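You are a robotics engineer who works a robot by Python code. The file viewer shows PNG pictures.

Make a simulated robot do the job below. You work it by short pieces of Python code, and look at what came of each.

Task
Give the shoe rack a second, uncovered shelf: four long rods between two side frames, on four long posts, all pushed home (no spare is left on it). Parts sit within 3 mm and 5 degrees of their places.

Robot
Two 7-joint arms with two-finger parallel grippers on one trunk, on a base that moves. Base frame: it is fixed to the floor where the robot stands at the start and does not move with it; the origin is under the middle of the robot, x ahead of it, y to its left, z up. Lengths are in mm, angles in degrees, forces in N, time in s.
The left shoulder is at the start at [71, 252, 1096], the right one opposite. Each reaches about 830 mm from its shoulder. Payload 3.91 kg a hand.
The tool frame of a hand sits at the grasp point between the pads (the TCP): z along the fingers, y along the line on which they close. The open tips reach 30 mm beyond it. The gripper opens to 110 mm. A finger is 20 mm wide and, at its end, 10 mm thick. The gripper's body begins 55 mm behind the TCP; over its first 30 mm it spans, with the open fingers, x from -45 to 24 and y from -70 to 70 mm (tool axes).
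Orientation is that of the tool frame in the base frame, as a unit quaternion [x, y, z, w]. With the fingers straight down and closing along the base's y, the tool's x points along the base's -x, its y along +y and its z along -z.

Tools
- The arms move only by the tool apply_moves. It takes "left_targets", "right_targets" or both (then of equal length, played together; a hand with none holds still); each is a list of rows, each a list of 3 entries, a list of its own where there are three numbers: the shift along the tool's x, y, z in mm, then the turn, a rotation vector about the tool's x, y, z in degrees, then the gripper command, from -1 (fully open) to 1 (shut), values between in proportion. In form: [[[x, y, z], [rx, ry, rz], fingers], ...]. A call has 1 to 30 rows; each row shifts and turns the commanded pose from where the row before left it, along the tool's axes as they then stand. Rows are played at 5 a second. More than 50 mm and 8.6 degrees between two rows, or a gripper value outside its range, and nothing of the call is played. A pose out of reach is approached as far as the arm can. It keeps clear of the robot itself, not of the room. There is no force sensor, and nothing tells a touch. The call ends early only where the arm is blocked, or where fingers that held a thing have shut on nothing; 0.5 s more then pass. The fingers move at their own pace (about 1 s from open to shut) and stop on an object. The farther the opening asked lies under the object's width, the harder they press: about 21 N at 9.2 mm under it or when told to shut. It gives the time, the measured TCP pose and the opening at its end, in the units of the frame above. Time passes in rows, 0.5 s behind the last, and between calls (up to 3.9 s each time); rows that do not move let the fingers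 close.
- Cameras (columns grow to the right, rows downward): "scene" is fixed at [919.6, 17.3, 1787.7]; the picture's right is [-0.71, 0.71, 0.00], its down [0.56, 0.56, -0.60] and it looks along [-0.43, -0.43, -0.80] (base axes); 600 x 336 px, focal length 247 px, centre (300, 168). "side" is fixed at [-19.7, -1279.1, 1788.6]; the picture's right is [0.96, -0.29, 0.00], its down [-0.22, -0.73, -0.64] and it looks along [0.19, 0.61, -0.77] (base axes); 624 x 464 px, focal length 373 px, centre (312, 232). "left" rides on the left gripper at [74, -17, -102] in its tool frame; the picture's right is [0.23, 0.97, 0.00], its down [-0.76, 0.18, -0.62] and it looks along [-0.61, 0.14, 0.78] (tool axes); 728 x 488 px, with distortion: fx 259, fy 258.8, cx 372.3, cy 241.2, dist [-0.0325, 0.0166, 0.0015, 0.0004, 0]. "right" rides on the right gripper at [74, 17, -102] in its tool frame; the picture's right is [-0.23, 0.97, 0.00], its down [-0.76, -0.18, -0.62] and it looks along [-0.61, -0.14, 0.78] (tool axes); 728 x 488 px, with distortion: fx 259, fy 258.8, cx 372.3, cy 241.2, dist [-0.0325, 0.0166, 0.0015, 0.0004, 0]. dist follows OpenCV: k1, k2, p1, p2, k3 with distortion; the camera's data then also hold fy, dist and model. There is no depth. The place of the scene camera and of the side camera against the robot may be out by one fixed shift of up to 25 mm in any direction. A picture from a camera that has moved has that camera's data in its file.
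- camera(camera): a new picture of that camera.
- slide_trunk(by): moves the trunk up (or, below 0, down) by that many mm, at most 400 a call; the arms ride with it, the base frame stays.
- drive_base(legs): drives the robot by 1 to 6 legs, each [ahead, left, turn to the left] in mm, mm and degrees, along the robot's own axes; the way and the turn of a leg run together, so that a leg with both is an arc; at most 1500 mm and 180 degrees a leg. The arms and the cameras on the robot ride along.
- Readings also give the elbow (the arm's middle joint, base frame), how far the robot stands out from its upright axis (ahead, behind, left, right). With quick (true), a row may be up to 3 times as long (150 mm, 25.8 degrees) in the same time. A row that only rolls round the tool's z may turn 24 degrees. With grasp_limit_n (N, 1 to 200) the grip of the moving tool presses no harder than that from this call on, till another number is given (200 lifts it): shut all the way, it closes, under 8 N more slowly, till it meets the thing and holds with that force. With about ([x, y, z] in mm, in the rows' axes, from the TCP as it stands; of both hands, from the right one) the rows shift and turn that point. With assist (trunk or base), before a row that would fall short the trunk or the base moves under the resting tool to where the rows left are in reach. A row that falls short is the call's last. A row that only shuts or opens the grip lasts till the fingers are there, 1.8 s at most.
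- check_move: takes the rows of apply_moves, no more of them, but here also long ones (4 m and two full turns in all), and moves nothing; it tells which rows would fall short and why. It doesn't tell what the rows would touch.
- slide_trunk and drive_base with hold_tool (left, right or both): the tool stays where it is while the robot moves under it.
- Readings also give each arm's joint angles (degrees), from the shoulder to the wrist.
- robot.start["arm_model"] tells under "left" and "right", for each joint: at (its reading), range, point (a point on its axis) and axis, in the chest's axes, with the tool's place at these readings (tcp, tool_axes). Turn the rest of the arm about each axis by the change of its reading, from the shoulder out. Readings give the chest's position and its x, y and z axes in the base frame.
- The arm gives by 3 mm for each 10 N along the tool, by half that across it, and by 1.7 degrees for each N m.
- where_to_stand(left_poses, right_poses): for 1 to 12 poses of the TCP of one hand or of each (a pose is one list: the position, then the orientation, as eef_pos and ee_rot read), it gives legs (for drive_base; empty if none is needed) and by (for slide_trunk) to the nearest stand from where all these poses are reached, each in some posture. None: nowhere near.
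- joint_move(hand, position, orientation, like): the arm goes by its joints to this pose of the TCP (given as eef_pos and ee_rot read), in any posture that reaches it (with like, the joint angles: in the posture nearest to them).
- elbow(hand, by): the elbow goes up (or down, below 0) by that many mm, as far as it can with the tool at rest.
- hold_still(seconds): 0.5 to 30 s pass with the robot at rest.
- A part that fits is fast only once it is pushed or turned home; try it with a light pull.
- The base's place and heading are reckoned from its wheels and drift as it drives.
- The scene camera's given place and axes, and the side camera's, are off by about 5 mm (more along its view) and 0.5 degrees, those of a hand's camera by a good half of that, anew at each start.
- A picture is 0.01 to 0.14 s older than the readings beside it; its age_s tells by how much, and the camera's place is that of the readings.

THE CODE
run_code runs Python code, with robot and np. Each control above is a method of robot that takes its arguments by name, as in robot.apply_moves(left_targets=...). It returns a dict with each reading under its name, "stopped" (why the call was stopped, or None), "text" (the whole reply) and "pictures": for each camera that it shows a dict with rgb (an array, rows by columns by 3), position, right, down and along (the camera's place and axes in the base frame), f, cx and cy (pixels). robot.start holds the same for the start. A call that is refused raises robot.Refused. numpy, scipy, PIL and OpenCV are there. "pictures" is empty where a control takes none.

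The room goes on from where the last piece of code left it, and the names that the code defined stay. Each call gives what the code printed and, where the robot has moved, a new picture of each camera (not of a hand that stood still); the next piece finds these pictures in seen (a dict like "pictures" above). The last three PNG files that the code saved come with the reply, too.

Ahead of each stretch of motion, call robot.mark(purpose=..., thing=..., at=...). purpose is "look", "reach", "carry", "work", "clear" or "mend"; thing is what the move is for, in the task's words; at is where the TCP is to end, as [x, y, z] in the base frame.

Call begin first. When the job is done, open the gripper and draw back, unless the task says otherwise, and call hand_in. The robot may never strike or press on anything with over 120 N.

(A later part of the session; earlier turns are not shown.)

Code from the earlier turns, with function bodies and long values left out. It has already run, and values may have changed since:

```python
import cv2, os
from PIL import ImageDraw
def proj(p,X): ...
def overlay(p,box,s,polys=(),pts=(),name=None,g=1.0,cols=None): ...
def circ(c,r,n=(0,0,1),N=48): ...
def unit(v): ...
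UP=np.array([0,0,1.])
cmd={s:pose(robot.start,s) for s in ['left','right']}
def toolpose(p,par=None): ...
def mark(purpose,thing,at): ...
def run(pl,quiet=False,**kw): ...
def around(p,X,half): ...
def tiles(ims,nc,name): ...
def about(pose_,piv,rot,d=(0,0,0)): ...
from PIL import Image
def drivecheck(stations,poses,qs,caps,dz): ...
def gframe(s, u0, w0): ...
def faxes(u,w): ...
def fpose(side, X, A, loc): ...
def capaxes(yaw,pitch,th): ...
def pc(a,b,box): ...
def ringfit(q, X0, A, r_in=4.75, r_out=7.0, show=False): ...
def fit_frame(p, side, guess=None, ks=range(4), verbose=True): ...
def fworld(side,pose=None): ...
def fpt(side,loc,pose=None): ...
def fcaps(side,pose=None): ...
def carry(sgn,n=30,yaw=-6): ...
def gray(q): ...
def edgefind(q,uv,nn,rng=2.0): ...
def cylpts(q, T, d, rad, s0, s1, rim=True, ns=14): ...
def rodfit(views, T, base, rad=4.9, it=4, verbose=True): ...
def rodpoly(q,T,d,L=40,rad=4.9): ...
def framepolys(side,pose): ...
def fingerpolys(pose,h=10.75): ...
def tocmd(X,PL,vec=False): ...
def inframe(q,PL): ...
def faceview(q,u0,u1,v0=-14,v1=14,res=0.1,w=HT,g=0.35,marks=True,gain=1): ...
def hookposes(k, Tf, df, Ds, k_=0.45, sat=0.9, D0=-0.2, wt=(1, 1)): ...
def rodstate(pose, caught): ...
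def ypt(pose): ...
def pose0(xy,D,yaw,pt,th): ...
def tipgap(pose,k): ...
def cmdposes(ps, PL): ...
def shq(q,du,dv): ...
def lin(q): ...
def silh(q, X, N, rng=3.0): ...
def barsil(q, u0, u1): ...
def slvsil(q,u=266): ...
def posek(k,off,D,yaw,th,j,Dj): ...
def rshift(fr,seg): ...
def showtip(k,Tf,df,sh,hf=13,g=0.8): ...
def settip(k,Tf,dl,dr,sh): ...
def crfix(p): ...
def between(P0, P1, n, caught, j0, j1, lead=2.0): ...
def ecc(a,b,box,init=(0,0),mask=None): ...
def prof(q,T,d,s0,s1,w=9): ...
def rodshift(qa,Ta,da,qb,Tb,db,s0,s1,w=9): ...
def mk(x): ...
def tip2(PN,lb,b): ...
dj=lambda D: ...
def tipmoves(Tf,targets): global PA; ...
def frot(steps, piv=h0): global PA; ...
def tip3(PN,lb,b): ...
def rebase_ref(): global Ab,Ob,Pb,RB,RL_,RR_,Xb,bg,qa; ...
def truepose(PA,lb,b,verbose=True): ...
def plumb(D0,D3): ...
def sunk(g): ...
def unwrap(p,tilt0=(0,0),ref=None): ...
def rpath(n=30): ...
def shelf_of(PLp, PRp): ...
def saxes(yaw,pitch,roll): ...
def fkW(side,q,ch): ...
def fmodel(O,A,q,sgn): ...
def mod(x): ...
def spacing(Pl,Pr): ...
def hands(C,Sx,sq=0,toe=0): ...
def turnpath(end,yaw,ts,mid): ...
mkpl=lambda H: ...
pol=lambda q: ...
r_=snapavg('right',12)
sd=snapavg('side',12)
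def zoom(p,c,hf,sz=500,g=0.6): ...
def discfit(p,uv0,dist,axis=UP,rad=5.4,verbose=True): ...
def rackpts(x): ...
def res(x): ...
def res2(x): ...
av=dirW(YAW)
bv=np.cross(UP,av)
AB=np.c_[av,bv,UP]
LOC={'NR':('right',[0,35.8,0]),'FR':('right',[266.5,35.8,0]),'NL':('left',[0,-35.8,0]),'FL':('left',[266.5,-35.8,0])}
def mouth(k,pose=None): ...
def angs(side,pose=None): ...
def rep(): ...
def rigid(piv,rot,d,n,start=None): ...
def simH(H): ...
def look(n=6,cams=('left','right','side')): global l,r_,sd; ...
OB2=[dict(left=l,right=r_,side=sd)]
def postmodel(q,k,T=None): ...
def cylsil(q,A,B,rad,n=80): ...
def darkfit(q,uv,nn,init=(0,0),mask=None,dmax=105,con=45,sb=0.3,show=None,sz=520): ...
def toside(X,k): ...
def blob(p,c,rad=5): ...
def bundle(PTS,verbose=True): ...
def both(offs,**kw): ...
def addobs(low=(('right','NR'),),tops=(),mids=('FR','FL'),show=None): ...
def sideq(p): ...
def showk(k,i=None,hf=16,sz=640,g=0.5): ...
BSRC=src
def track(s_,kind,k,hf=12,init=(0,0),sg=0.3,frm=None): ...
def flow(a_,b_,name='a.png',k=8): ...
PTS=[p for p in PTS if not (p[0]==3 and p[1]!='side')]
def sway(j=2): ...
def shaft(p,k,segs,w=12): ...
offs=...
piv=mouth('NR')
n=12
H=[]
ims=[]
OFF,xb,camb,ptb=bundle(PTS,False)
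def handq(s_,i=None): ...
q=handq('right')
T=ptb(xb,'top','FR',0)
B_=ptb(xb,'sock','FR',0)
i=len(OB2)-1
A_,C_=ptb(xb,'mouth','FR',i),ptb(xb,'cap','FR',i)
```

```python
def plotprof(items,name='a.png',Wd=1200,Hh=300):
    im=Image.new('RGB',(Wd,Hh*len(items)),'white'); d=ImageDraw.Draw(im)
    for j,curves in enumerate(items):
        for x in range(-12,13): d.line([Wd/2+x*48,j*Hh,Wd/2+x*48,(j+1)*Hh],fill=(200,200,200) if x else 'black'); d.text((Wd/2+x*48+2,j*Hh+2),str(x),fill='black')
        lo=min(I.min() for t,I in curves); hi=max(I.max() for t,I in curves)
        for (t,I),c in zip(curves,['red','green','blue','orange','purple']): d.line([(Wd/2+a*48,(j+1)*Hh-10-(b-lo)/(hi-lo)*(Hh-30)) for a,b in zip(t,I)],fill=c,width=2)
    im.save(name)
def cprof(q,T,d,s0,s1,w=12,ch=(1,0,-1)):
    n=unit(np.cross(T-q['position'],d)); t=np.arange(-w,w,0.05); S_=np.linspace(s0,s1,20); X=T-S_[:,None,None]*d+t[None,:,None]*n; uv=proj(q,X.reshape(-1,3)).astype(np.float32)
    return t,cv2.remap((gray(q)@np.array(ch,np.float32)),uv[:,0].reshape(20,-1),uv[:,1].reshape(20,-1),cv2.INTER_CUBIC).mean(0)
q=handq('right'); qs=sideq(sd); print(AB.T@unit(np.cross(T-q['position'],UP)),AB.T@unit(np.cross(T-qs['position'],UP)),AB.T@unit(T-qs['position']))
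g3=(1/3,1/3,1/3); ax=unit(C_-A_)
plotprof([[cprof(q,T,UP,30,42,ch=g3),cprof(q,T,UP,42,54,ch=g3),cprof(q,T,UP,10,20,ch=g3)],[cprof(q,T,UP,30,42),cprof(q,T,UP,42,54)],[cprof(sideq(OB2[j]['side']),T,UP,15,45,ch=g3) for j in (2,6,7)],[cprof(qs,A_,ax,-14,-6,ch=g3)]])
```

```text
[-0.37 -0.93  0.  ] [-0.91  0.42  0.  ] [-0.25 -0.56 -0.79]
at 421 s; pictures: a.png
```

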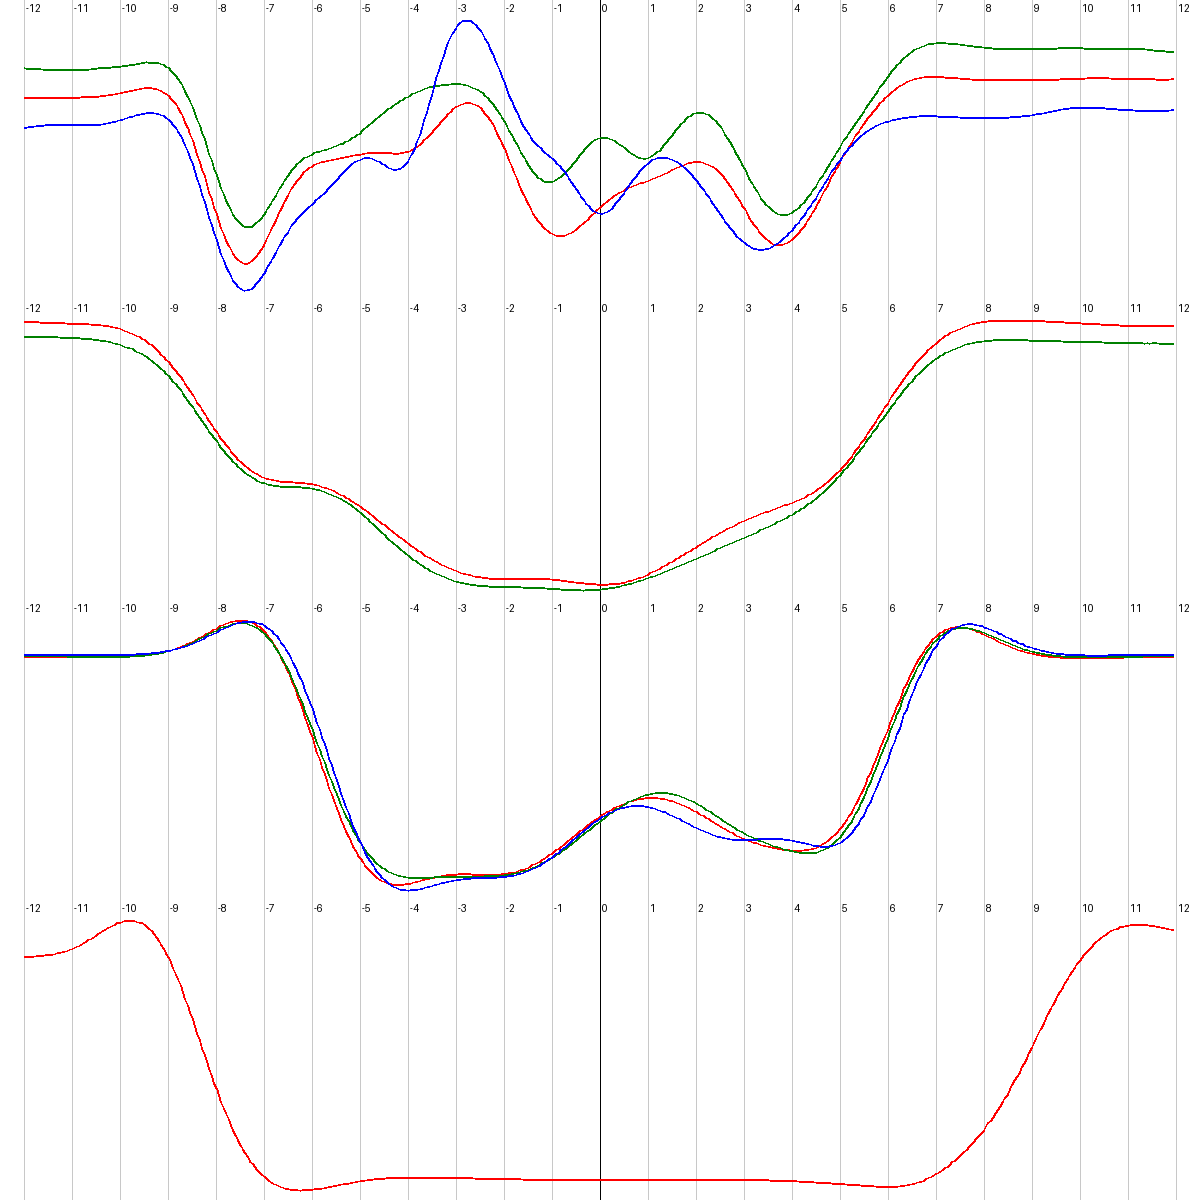

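```python
src=BSRC.replace("(proj(cam(x,c,i),pt(x,kind,k,i))[0]-uv)/sg for","whiten(proj(cam(x,c,i),pt(x,kind,k,i))[0]-uv,sg) for").replace("+(dz+160)*np.radians","+SW.get(i,0)*(dz+313)/313+(dz+160)*np.radians").replace("pt(x0+z*sg_,'top',k,0)","pt(x0+z*sg_,'top',k,len(OB2)-1)")
src=src.replace("s_=least_squares(rs,np.zeros(n),method='lm')","s_=least_squares(rs,np.zeros(n),method='lm',xtol=1e-5,ftol=1e-6)")
whiten=lambda r,sg:sg@r if np.ndim(sg)==2 else r/sg
BSRC2=src; exec(src); SW={3:1.4,4:1.15,5:0.45,6:0.2,7:0.53}
def addshaft(s_,k,t,sg=0.25):
    i=len(OB2)-1; q=handq(s_) if s_!='side' else sideq(sd); T=ptb(xb,'top',k,0); n=unit(np.cross(T-q['position'],UP)); uv=proj(q,[T+n*t,T+n*t-UP]); g=unit(uv[1]-uv[0]); PTS.append((i,s_,'top',k,uv[0],np.array([[g[1],-g[0]]])/sg))
addshaft('right','FR',-1.38); PTS.append((7,'right','sock','FR',(198.65,102.65),.35))
OFF,xb,camb,ptb=bundle(PTS)
for i in range(2,8): print(i,AB.T@(ptb(xb,'mouth','NR',i)-ptb(xb,'top','NR',0)))
```

```text
cost 62.8 obs 104 worst [1.4 1.6 1.7 2.2]
{'rack': array([ 181.68, -716.6 ,   -5.26,  625.48, 1064.68,  146.7 ,    0.11,    0.07]), 'U': array([265.71]), 'fhleft': array([ 0.02, -0.05,  0.17, -0.01, -0.05, -0.05]), 'fhright': array([ 0.35,  0.02, -0.53,  0.15,  0.15, -0.  ]), 'armleft': array([-0.65, -0.16, -0.21,  0.03, -0.04,  0.04]), 'armright': array([ 0.66,  0.12, -0.06,  0.03,  0.02, -0.  ])}
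  NR mouth - top [-0.32  0.31 -4.79] +- [0.36 0.68 0.55]
  FR mouth - top [-0.29 -3.37  5.62] +- [0.25 0.3  0.37]
  NL mouth - top [  3.37 -13.52 121.86] +- [0.55 0.81 0.79]
  FL mouth - top [  3.1  -16.24 129.31] +- [0.49 0.41 0.82]
2 [-1.49 -1.92  1.68]
3 [-0.67  0.51 -0.79]
4 [0.81 1.41 0.2 ]
5 [0.67 3.03 1.13]
6 [ 1.68  2.47 -1.24]
7 [-0.32  0.84 -4.79]
at 421 s; pictures: none, as the robot has not moved
```

```python
def shelfmove(steps,piv,sides=('left','right'),**kw):
    # steps: (ahead, left, up, yaw, pitch up, roll) from the present command, about piv
    H=[{k:(about(about(about(cmd[k],piv,av*s_[5]),piv,-bv*s_[4]),piv,UP*s_[3],AB@np.array(s_[:3],float)) if k in sides else cmd[k]) for k in cmd} for s_ in steps]; return H
def quick(k='FR'):
    # differential reading of a far sleeve against its post: side camera (2) and hand camera (1)
    s_=LOC[k][0]; i=len(OB2)-1; P0,P1=toolpose(OB2[IB][s_]),toolpose(OB2[i][s_]); f=lambda X:P1[0]+P1[1]@P0[1].T@(X-P0[0]); A_,B_=f(ptb(xb,'mouth',k,IB)),f(ptb(xb,'cap',k,IB)); return A_,B_
def swaymm(): return round(float(ecc(OB2[2]['side'],sd,(364,406,382,424))[1][0]*3.9),2)
def shaftc(s_,k,s0=30,s1=54):
    q=handq(s_); T=ptb(xb,'top',k,0); t,I=cprof(q,T,UP,s0,s1,w=15); g_=np.gradient(I,t); best=max((np.interp(c+7,t,g_)-np.interp(c-7,t,g_),c) for c in np.arange(-7,7,0.05)); return best[1]
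def obsR(shaft_free=True,mids=('FR','FL')):
    global OFF,xb,camb,ptb
    o=look(10); i=len(OB2)-1; SW[i]=swaymm(); print('sway',SW[i]); ims=[]; addobs(mids=mids,show=ims); tiles(ims,3,'b.png'); track('right','sock','FR',hf=9,frm=7,sg=0.25)
    OFF,xb,camb,ptb=bundle(PTS,False); print('FR shaft in the hand camera (inward +)',round(-shaftc('right','FR'),2),'side',shaft(sd,'FR',[(15,45)]))
print(-shaftc('right','FR'))
H=shelfmove([(0.4*f,0,0.3*f,0,-1.17*f,0) for f in (0.3,0.7,0.92,1)],mouth('NR'))
mark('work','second shelf onto the far right post',H[-1]['right'][0]); run(mkpl(H)); rep(); obsR()
```

```text
0.6000000000000227
t 421.9 stopped: None | base [134.11 -77.73] -93.1 chest [ 131.96 -149.12 1032.3 ] trunk [-281.0, 233.0]
  left room [ 456.98 -783.46 1219.73] off cmd [ 2.89 -0.57 -1.73] [0.21, 0.07, 0.16] gap 21.5 q [101  15  -6  99 -10 -74  94] elbow [ 448. -490.  921.]
  right room [-124.41 -719.75 1098.51] off cmd [-1.59  0.7  -0.12] [-0.27, 0.09, 0.05] gap 21.4 q [ 88  -2 -19 107 140  88 -55] elbow [-111. -434.  845.]
  NR mouth - post top (ahead, left, up) [ 0.37  1.41 -4.27]
  FR mouth - post top (ahead, left, up) [ 0.31 -1.    0.86]
  NL mouth - post top (ahead, left, up) [  5.68 -13.75 121.87]
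  FL mouth - post top (ahead, left, up) [  5.67 -15.64 122.57]
  yaw,pitch,roll right [-0.7   1.1  11.92] left [-0.59  0.15 10.9 ] spacing [625.4, 625.0] cmd [621.2, 620.8]
pic left 401
pic right 402
pic side 403
sway 0.57
shift [0.53 0.33 0.04] n 62 med 0.07 sd [0.06 0.03 0.03]
shift [-0.25  0.12  0.07] n 69 med 0.07 sd [0.03 0.06 0.03]
shift [-0.48  0.07  0.17] n 65 med 0.08 sd [0.07 0.04 0.03]
track right sock FR 0.964 [ 1.64 -4.69]
  NR mouth - top [ 0.07  0.8  -4.03] +- [0.36 0.69 0.56]
  FR mouth - top [ 0.26 -3.94  0.87] +- [0.26 0.35 0.37]
  NL mouth - top [  6.43 -13.32 122.05] +- [0.53 0.81 0.79]
  FL mouth - top [  6.24 -16.88 122.37] +- [0.48 0.4  0.82]
FR shaft in the hand camera (inward +) 1.7 side ([[-6.2, 5.6]], array([-0.91,  0.41,  0.  ]))
at 422 s; pictures: scene, left, side, b.png
```

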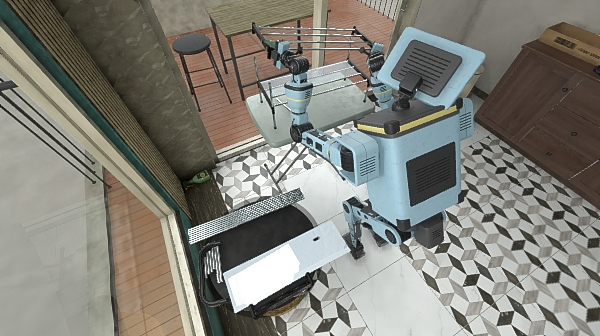

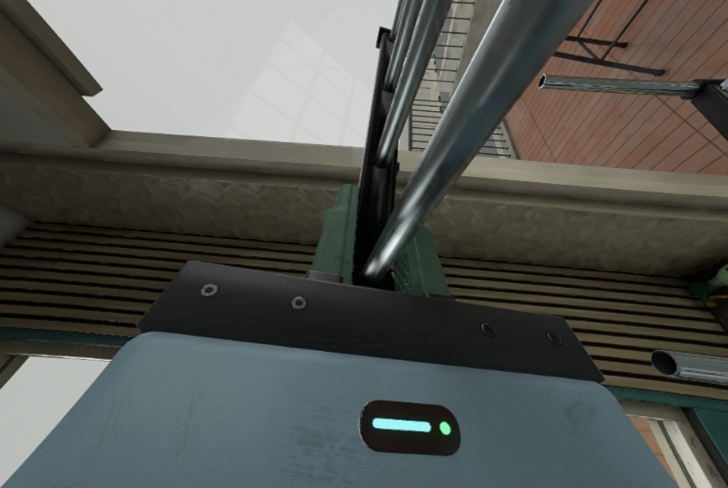

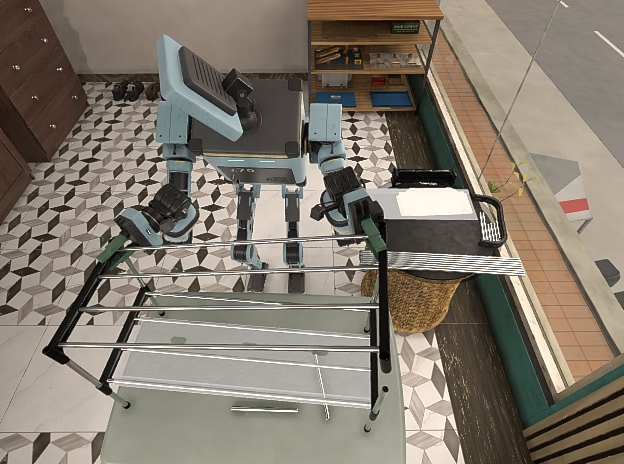

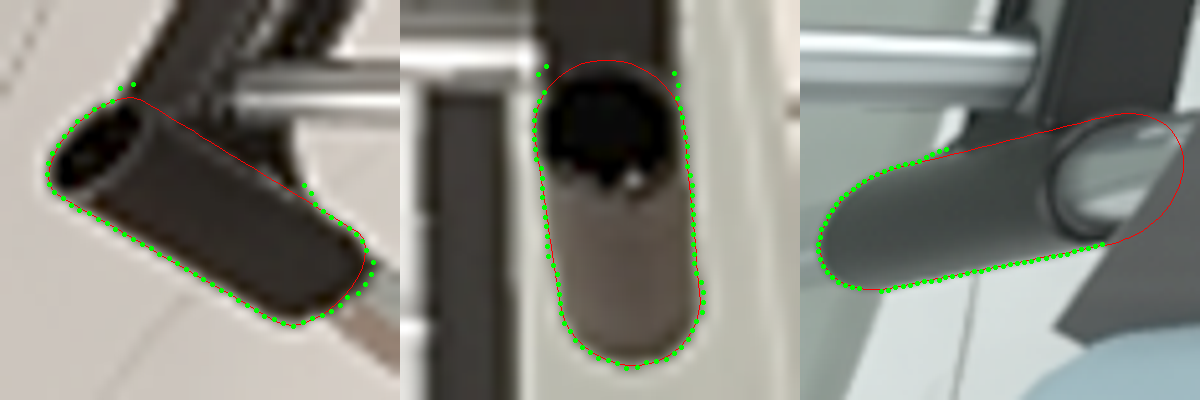

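```python
def showprof(k,js,s0=30,s1=50):
    s_=LOC[k][0]; T=ptb(xb,'top',k,0)
    plotprof([[cprof(handq(s_,j),T,UP,s0,s1,ch=g3) for j in js],[cprof(handq(s_,j),T,UP,s0,s1) for j in js],[cprof(sideq(OB2[j]['side']),T,UP,15,45,ch=g3) for j in js]],Hh=240)
    ims=[]
    for j in js[-2:]:
        q=handq(s_,j); A_,C_=ptb(xb,'mouth',k,j),ptb(xb,'cap',k,j); ims+=[overlay(q,around(q,T-UP*25,40),500/80,[rodpoly(q,T,UP,140,6.4),rodpoly(q,A_,unit(A_-C_),50,8.4)],g=0.6)]+showk(k,j,12,500)
    tiles(ims,3,'b.png')
showprof('FR',(7,8))
```

```text
at 422 s; pictures: a.png, b.png
```

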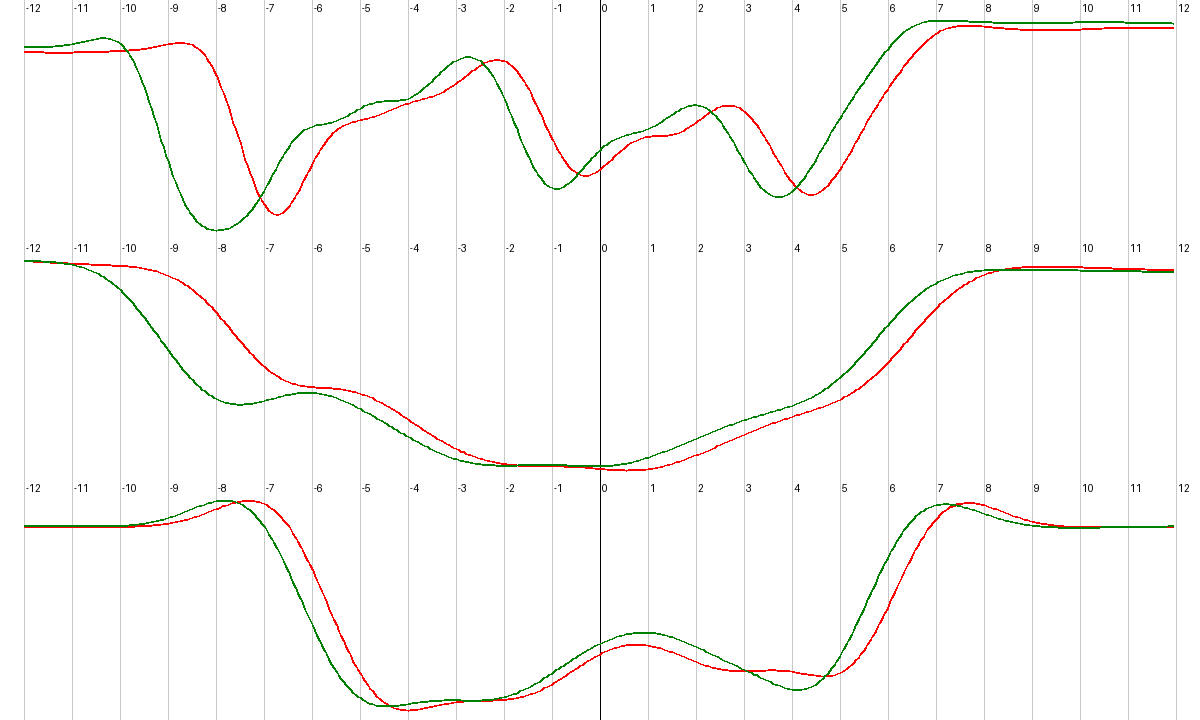

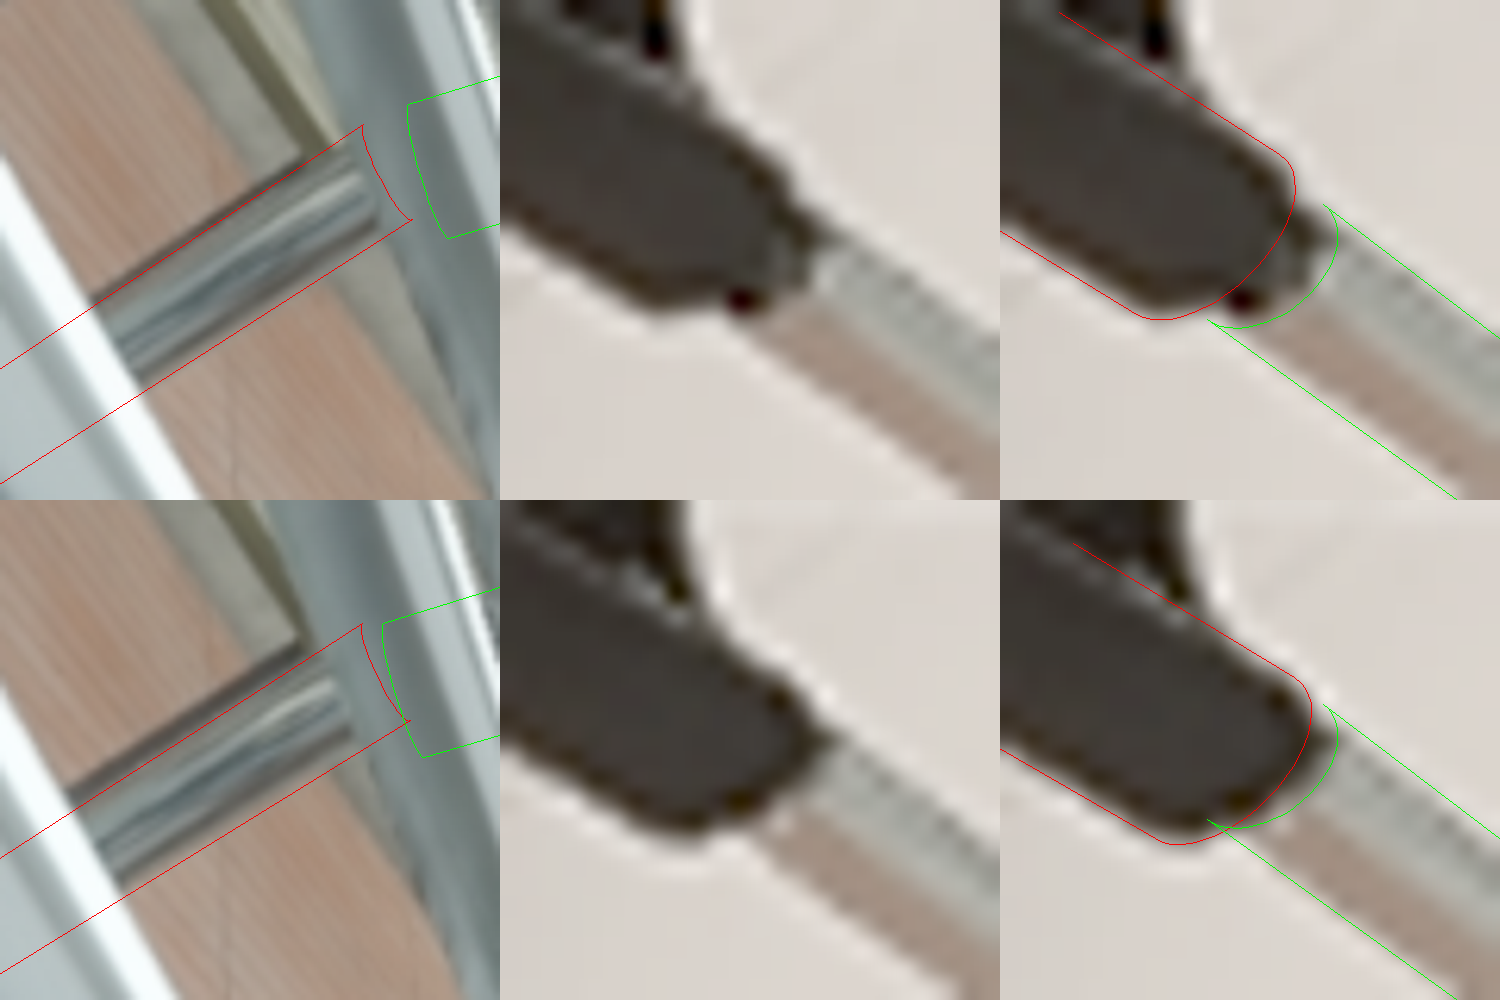

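```python
for nm,box in [('FR socket',(92,378,114,398)),('FL top',(378,382,392,396)),('FL socket',(364,406,382,424)),('lower rod3 right',(112,376,170,392)),('FR post upper',(72,360,86,376)),('FR post lower',(84,368,96,382))]: print(nm,ecc(OB2[7]['side'],sd,box))
for j in (6,7,8): print(j,shaft(OB2[j]['side'],'FR',[(12,30),(50,80),(100,130),(215,250)]))
T=ptb(xb,'top','FR',0)
for j in (7,8): print(j,AB.T@(ptb(xb,'mouth','FR',j)-T),AB.T@(ptb(xb,'mouth','NR',j)-ptb(xb,'top','NR',0)),'cmd',AB.T@(mouth('FR',OB2[j]['cmd']['right'])-T),AB.T@(mouth('NR',OB2[j]['cmd']['right'])-ptb(xb,'top','NR',0)))
A=gray(OB2[-2]['side']).mean(2); B=gray(sd).mean(2); D=np.clip(128+3*(B*A.mean()/B.mean()-A),0,255).astype(np.uint8); Image.fromarray(D).crop((20,220,440,464)).resize((1680,976),Image.BICUBIC).save('a.png')
```

```text
FR socket (0.997, array([-0.05,  0.01]))
FL top (0.998, array([0.01, 0.04]))
FL socket (0.999, array([-0., -0.]))
lower rod3 right (0.996, array([-0.02,  0.03]))
FR post upper (0.987, array([-1.59, -0.87]))
FR post lower (0.974, array([-0.06,  0.11]))
6 ([[-6.0, 6.0], [-6.0, 5.8], [-6.0, 5.9], [-6.4, 5.5]], array([-0.91,  0.41,  0.  ]))
7 ([[-5.7, 6.2], [-5.8, 6.1], [-5.9, 6.0], [-6.3, 5.5]], array([-0.91,  0.41,  0.  ]))
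8 ([[-6.3, 5.7], [-6.4, 5.7], [-6.1, 5.8], [-6.4, 5.5]], array([-0.91,  0.41,  0.  ]))
7 [-0.28 -2.8   5.62] [-0.32  0.9  -4.78] cmd [ 0.81 -0.81  4.9 ] [-0.06  3.05 -4.38]
8 [ 0.26 -3.37  0.87] [ 0.07  1.37 -4.03] cmd [ 1.35 -0.81 -0.24] [ 0.34  3.05 -4.08]
at 422 s; pictures: a.png
```

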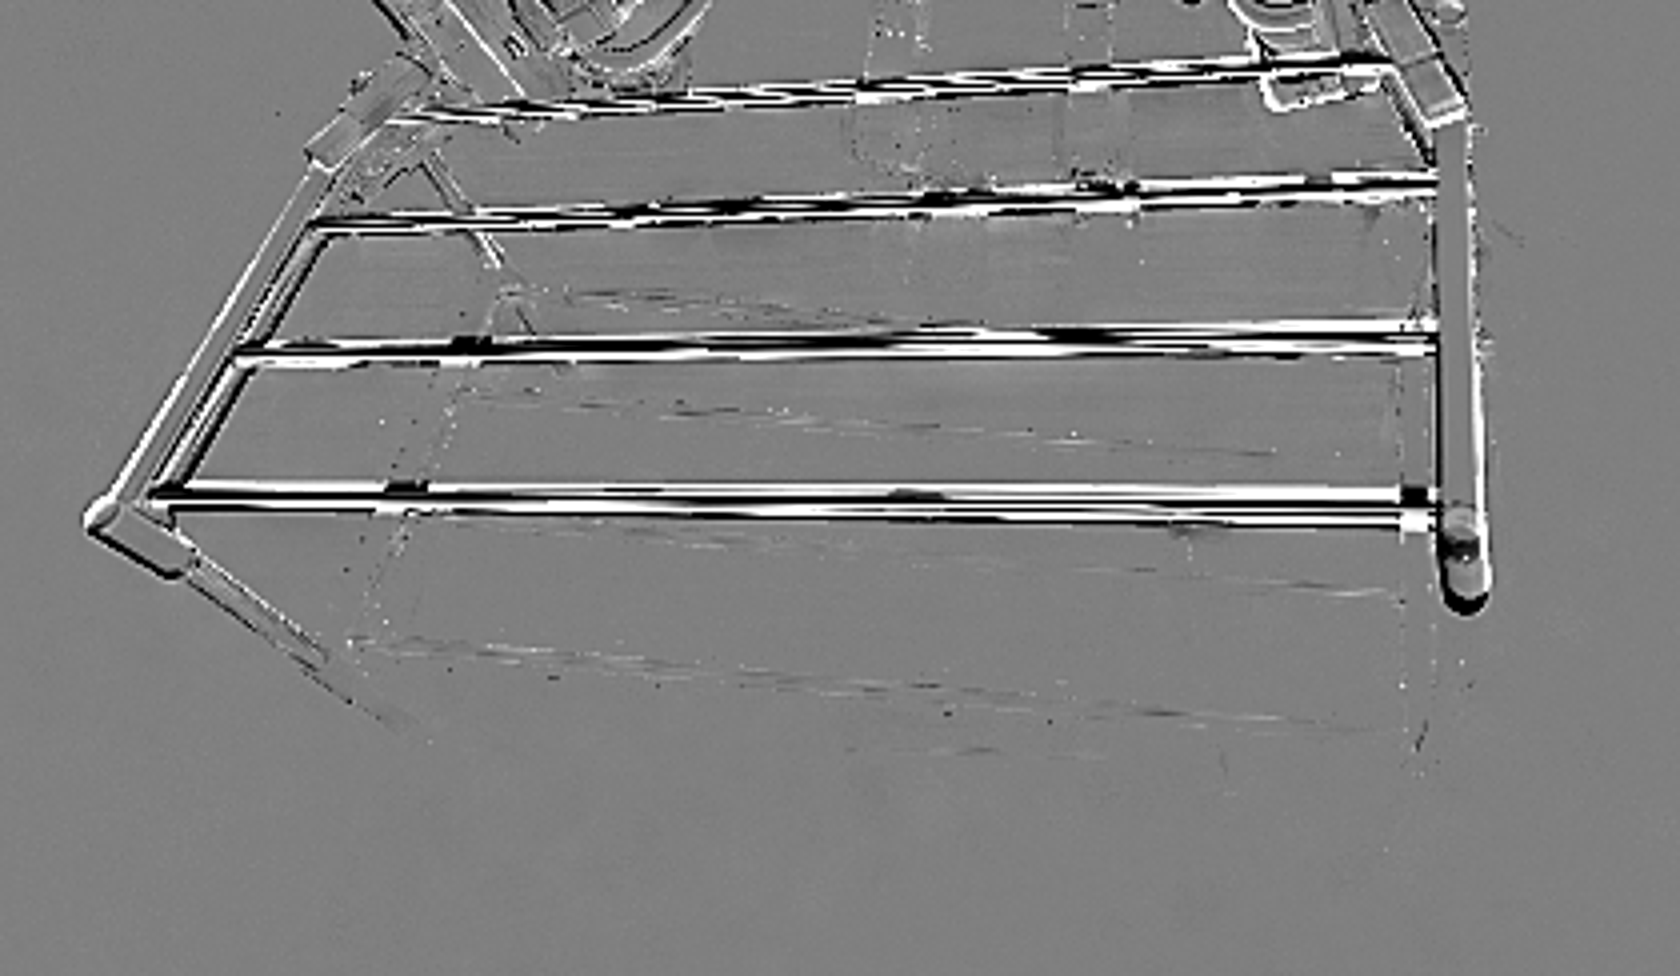

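```python
PTS=[p for p in PTS if not (p[0]==7 and p[1:4]==('right','top','FR')) and not (p[0]==8 and p[1:4]==('right','sock','FR'))]
def addshaft(s_,k,t,sg=0.25,i=None):
    i=len(OB2)-1 if i is None else i; q=handq(s_,i); T=ptb(xb,'top',k,0); n=unit(np.cross(T-q['position'],UP)); uv=proj(q,[T+n*t,T+n*t-UP]); g=unit(uv[1]-uv[0]); PTS.append((i,s_,'top',k,uv[0],np.array([[g[1],-g[0]]])/sg))
addshaft('right','FR',-0.15,i=7); addshaft('right','FR',-0.85,i=8,sg=0.35)
OFF,xb,camb,ptb=bundle(PTS,False)
def obsR(mids=('FR','FL')):
    global OFF,xb,camb,ptb
    o=look(10); i=len(OB2)-1; SW[i]=swaymm(); print('sway',SW[i]); ims=[]; addobs(mids=mids,show=ims)
    c,d=ecc(OB2[7]['right'],r_,(176,98,200,120),(1,-4)); print('socket',c,d); PTS.append((i,'right','sock','FR',np.array([198.65,102.65])+d,0.3))
    OFF,xb,camb,ptb=bundle(PTS,False); print('side',shaft(sd,'FR',[(12,30),(50,80)]))
H=shelfmove([(0,0,0.5,0,0,0),(0.1,0,0.65,0,0,0)]+[(0.1,1.5*f,0.6,1.0*f,0,0) for f in (0.15,0.4,0.65,0.85,1)],mouth('NR'))
mark('work','second shelf onto the far right post',H[-1]['right'][0]); run(mkpl(H)); rep(); obsR(); showprof('FR',(7,8,9))
```

```text
NR mouth - top [ 0.04  0.37 -4.31] +- [0.36 0.7  0.58]
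  FR mouth - top [ 0.25 -4.03  0.56] +- [0.25 0.33 0.43]
  NL mouth - top [  6.44 -13.31 122.04] +- [0.53 0.81 0.79]
  FL mouth - top [  6.27 -16.86 122.38] +- [0.48 0.4  0.82]
t 423.8 stopped: None | base [134.11 -77.73] -93.1 chest [ 131.96 -149.12 1032.3 ] trunk [-281.0, 233.0]
  left room [ 459.19 -772.99 1220.89] off cmd [ 2.05 -0.03 -1.17] [-0.02, 0.14, -0.11] gap 21.5 q [101  15  -6 101 -11 -75  94] elbow [ 448. -491.  920.]
  right room [-124.09 -720.   1099.19] off cmd [-3.31  0.59 -0.04] [-0.2, 0.02, -0.05] gap 21.4 q [ 88  -2 -19 107 141  87 -55] elbow [-112. -438.  843.]
  NR mouth - post top (ahead, left, up) [ 0.65  1.3  -3.56]
  FR mouth - post top (ahead, left, up) [0.61 3.08 1.22]
  NL mouth - post top (ahead, left, up) [ -5.07 -13.   122.87]
  FL mouth - post top (ahead, left, up) [ -5.08 -11.49 124.64]
  yaw,pitch,roll right [ 0.2   1.03 11.98] left [ 0.14  0.38 10.85] spacing [626.3, 625.5] cmd [621.2, 620.8]
pic left 404
pic right 405
pic side 406
sway 0.68
shift [ 0.44 -0.16  0.24] n 62 med 0.09 sd [0.07 0.04 0.05]
shift [-0.09  0.74  0.03] n 70 med 0.09 sd [0.03 0.06 0.03]
shift [-0.85 -0.08  0.14] n 61 med 0.06 sd [0.07 0.04 0.04]
socket 0.985 [ 6.11 -1.49]
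  NR mouth - top [-0.08  1.55 -4.24] +- [0.36 0.69 0.57]
  FR mouth - top [0.21 1.3  0.55] +- [0.25 0.36 0.39]
  NL mouth - top [ -3.76 -12.37 122.58] +- [0.54 0.81 0.79]
  FL mouth - top [ -3.91 -12.41 123.45] +- [0.48 0.4  0.81]
side ([[-4.3, 7.7], [-5.0, 7.0]], array([-0.91,  0.41,  0.  ]))
at 424 s; pictures: scene, left, side, a.png, b.png
```

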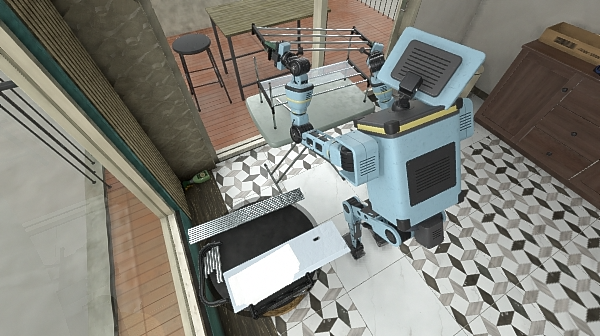

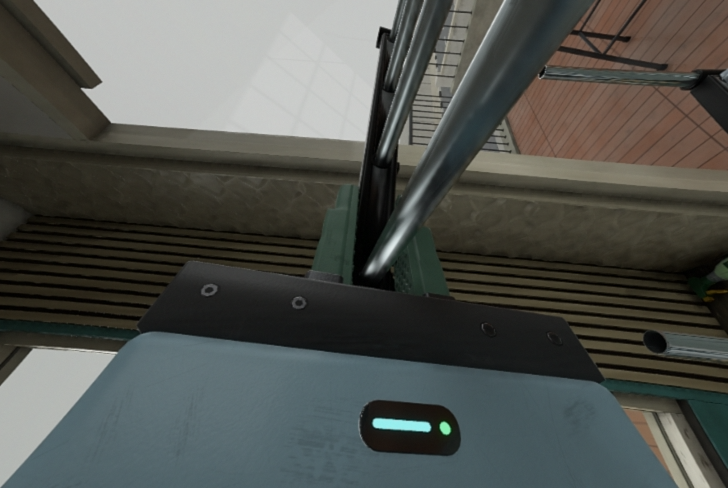

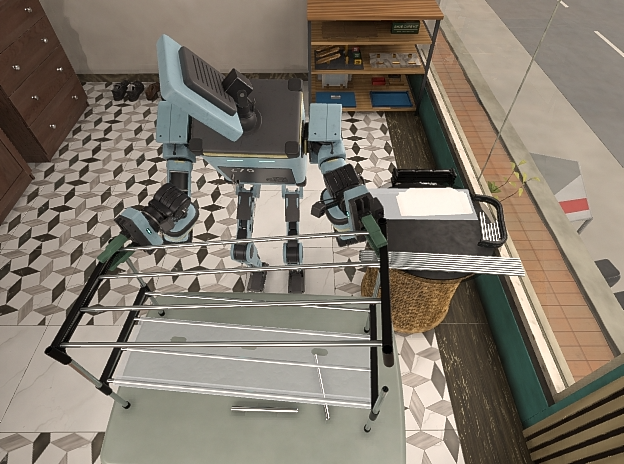

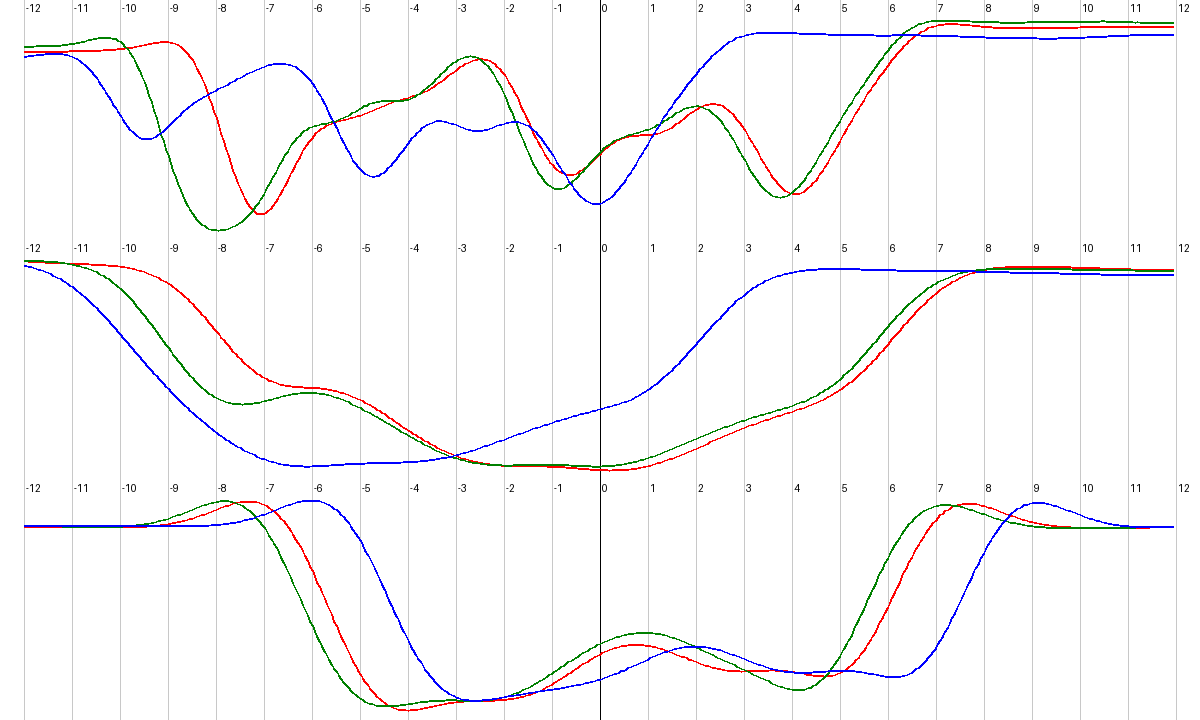

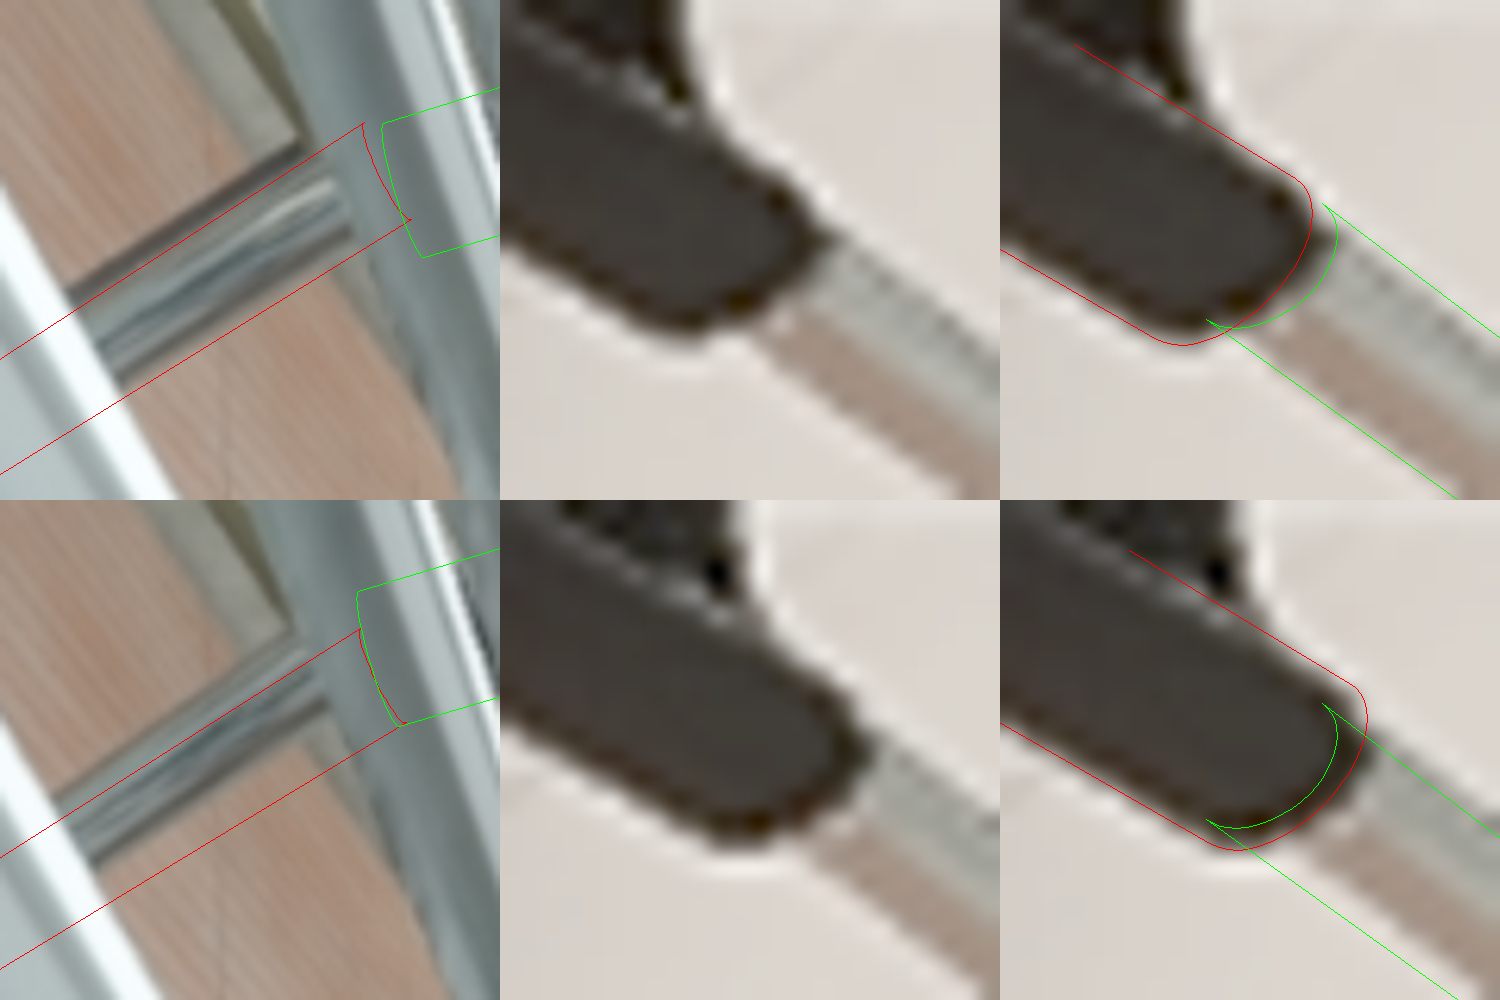

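```python
def postdisp(k,j=None,ref=7,refc=-0.4):
    j=len(OB2)-1 if j is None else j; s_=LOC[k][0]; T=ptb(xb,'top',k,0); t,I=cprof(handq(s_,j),T,UP,30,50,w=16,ch=g3); t,I0=cprof(handq(s_,ref),T,UP,30,50,w=16,ch=g3); m=(t>-3)&(t<9)
    sh=max((np.corrcoef(I0[m],np.interp(t[m]+c,t,I))[0,1],c) for c in np.arange(-7,7,0.05))[1]; n1=(AB.T@unit(np.cross(T-handq(s_,j)['position'],UP)))[:2]; e,n2=shaft(OB2[j]['side'],k,[(12,30)])
    d=np.linalg.solve([n1,n2[:2]],[(sh+refc)/0.78,np.mean(e)/0.88]); print('post moved',d,'mouth - post',(AB.T@(ptb(xb,'mouth',k,j)-T))-[*d,0])
offs=[[0,0.2,0.4],[0,0.4,0.7],[0,0.5,0.8]]
mark('work','second shelf onto the far right post',cmd['right'][0]+AB@offs[-1]); both(offs); rep(); obsR(); showprof('FR',(7,9,10)); postdisp('FR',9); postdisp('FR')
```

```text
t 424.4 stopped: None | base [134.11 -77.73] -93.1 chest [ 131.89 -149.24 1032.3 ] trunk [-281.0, 233.0]
  left room [ 458.81 -773.31 1221.63] off cmd [ 1.18 -0.31 -1.23] [-0.0, 0.16, -0.13] gap 21.5 q [101  15  -6 101 -10 -75  94] elbow [ 447. -488.  920.]
  right room [-123.19 -719.87 1099.59] off cmd [-2.9   0.76 -0.44] [0.06, 0.01, -0.03] gap 21.4 q [ 88  -2 -19 107 141  88 -55] elbow [-109. -437.  846.]
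  NR mouth - post top (ahead, left, up) [ 0.27  2.17 -3.02]
  FR mouth - post top (ahead, left, up) [0.24 4.04 0.55]
  NL mouth - post top (ahead, left, up) [ -4.72 -13.33 123.61]
  FL mouth - post top (ahead, left, up) [ -4.72 -11.93 125.33]
  yaw,pitch,roll right [ 0.22  0.77 11.97] left [ 0.12  0.37 10.84] spacing [625.2, 624.4] cmd [621.2, 620.8]
pic left 407
pic right 408
pic side 409
sway 0.59
shift [-0.09 -0.21  0.13] n 62 med 0.08 sd [0.08 0.04 0.05]
shift [ 0.28 -0.62  0.02] n 69 med 0.1 sd [0.03 0.07 0.03]
shift [-3.16  0.32  0.11] n 68 med 0.06 sd [0.07 0.04 0.03]
socket 0.981 [ 6.45 -1.92]
  NR mouth - top [-0.48  1.89 -3.06] +- [0.36 0.69 0.57]
  FR mouth - top [-0.14  1.58  0.67] +- [0.25 0.36 0.39]
  NL mouth - top [ -4.08 -12.47 123.64] +- [0.54 0.81 0.79]
  FL mouth - top [ -4.23 -12.46 124.93] +- [0.48 0.4  0.81]
side ([[-3.8, 8.1], [-4.6, 7.3]], array([-0.91,  0.41,  0.  ]))
post moved [0.57 5.98] mouth - post [-0.38 -3.97  0.55]
post moved [0.07 6.11] mouth - post [-0.21 -3.95  0.67]
at 424 s; pictures: scene, side, a.png, b.png
```

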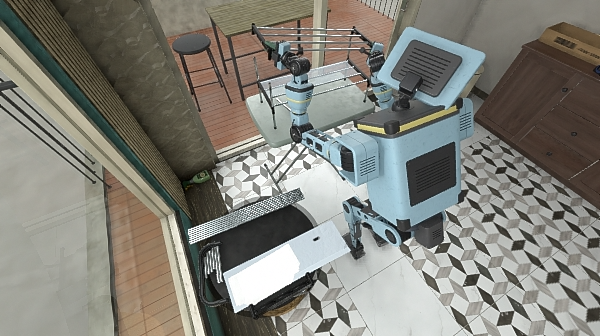

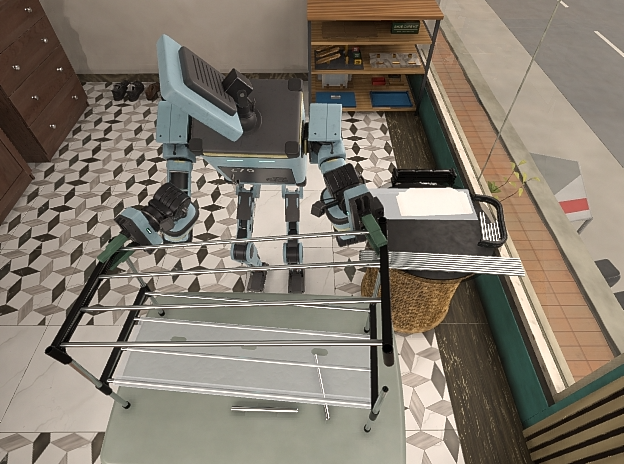

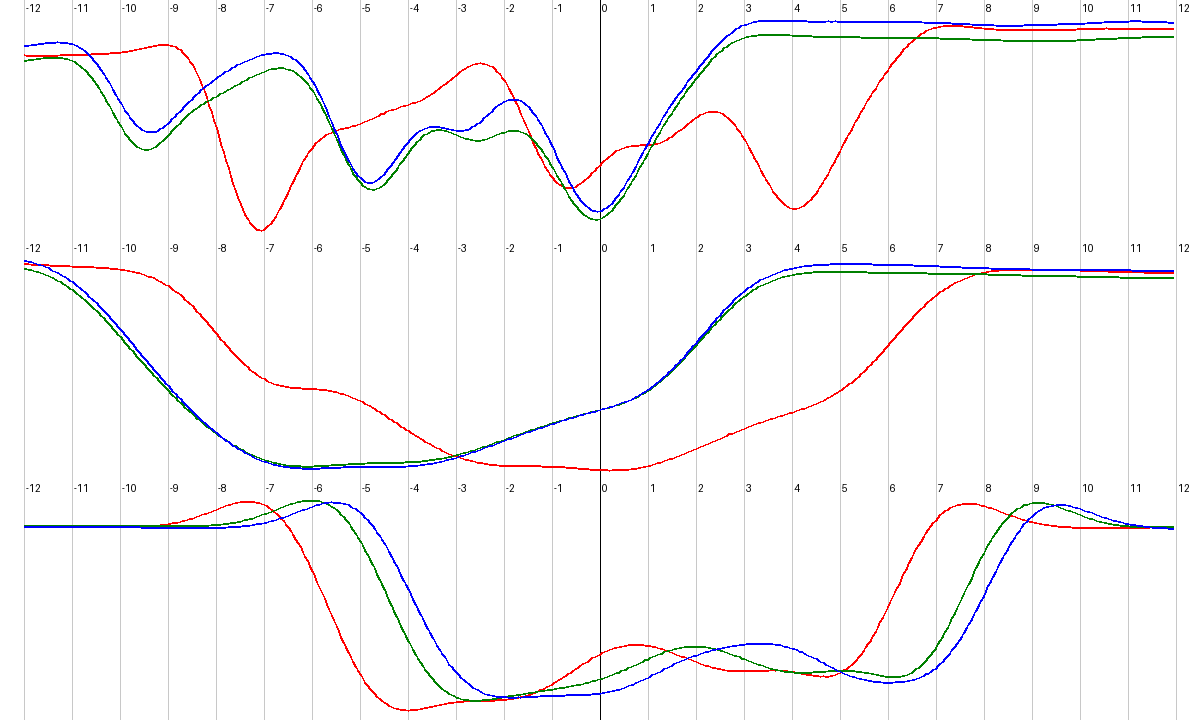

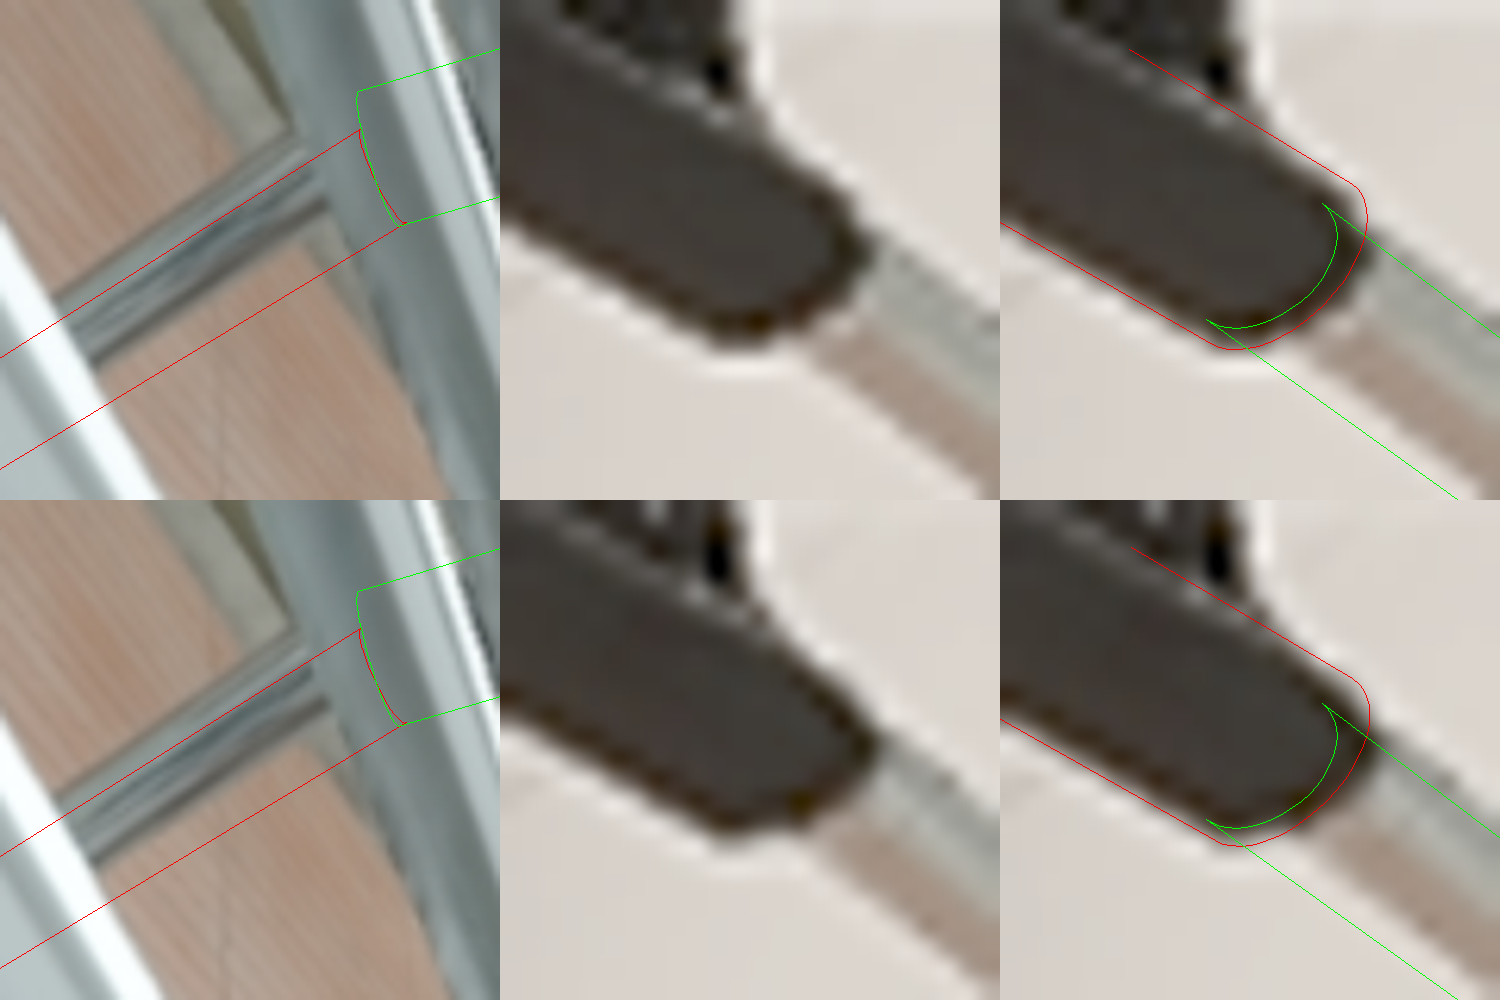

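```python
H=shelfmove([(0,0,0.2,0,0.04,0),(0,0,0.3,0,0.07,0)],mouth('NR'))
mark('work','second shelf onto the far right post',H[-1]['right'][0]); run(mkpl(H)); rep(); obsR(); showprof('FR',(7,10,11)); postdisp('FR')
```

```text
t 425.1 stopped: None | base [134.11 -77.73] -93.1 chest [ 131.89 -149.24 1032.3 ] trunk [-281.0, 233.0]
  left room [ 459.62 -773.98 1223.02] off cmd [ 1.96 -1.17 -0.17] [0.08, 0.12, -0.12] gap 21.5 q [101  15  -6 101 -10 -75  94] elbow [ 446. -492.  921.]
  right room [-123.03 -720.79 1100.1 ] off cmd [-2.76 -0.2  -0.27] [0.09, 0.03, -0.03] gap 21.4 q [ 88  -2 -19 107 141  88 -56] elbow [-111. -434.  848.]
  NR mouth - post top (ahead, left, up) [ 1.19  2.39 -2.53]
  FR mouth - post top (ahead, left, up) [1.16 4.27 1.24]
  NL mouth - post top (ahead, left, up) [ -4.14 -12.46 125.02]
  FL mouth - post top (ahead, left, up) [ -4.15 -11.01 126.68]
  yaw,pitch,roll right [ 0.22  0.81 11.95] left [ 0.13  0.36 10.87] spacing [626.0, 625.1] cmd [621.2, 620.8]
pic left 410
pic right 411
pic side 412
sway 0.65
shift [-0.23 -0.03  0.06] n 62 med 0.05 sd [0.04 0.04 0.03]
shift [-0.02  0.31 -0.03] n 70 med 0.09 sd [0.03 0.06 0.03]
shift [-2.91  0.6   0.14] n 65 med 0.06 sd [0.07 0.04 0.04]
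socket 0.983 [ 6.47 -1.04]
  NR mouth - top [-0.04  1.76 -2.55] +- [0.36 0.69 0.57]
  FR mouth - top [0.31 1.61 1.15] +- [0.25 0.36 0.39]
  NL mouth - top [ -3.43 -12.31 124.84] +- [0.54 0.81 0.79]
  FL mouth - top [ -3.58 -12.2  125.8 ] +- [0.48 0.4  0.81]
side ([[-5.4, 6.7], [-5.7, 6.3]], array([-0.91,  0.41,  0.  ]))
post moved [0.18 2.2 ] mouth - post [0.13 0.05 1.15]
at 425 s; pictures: scene, side, a.png, b.png
```

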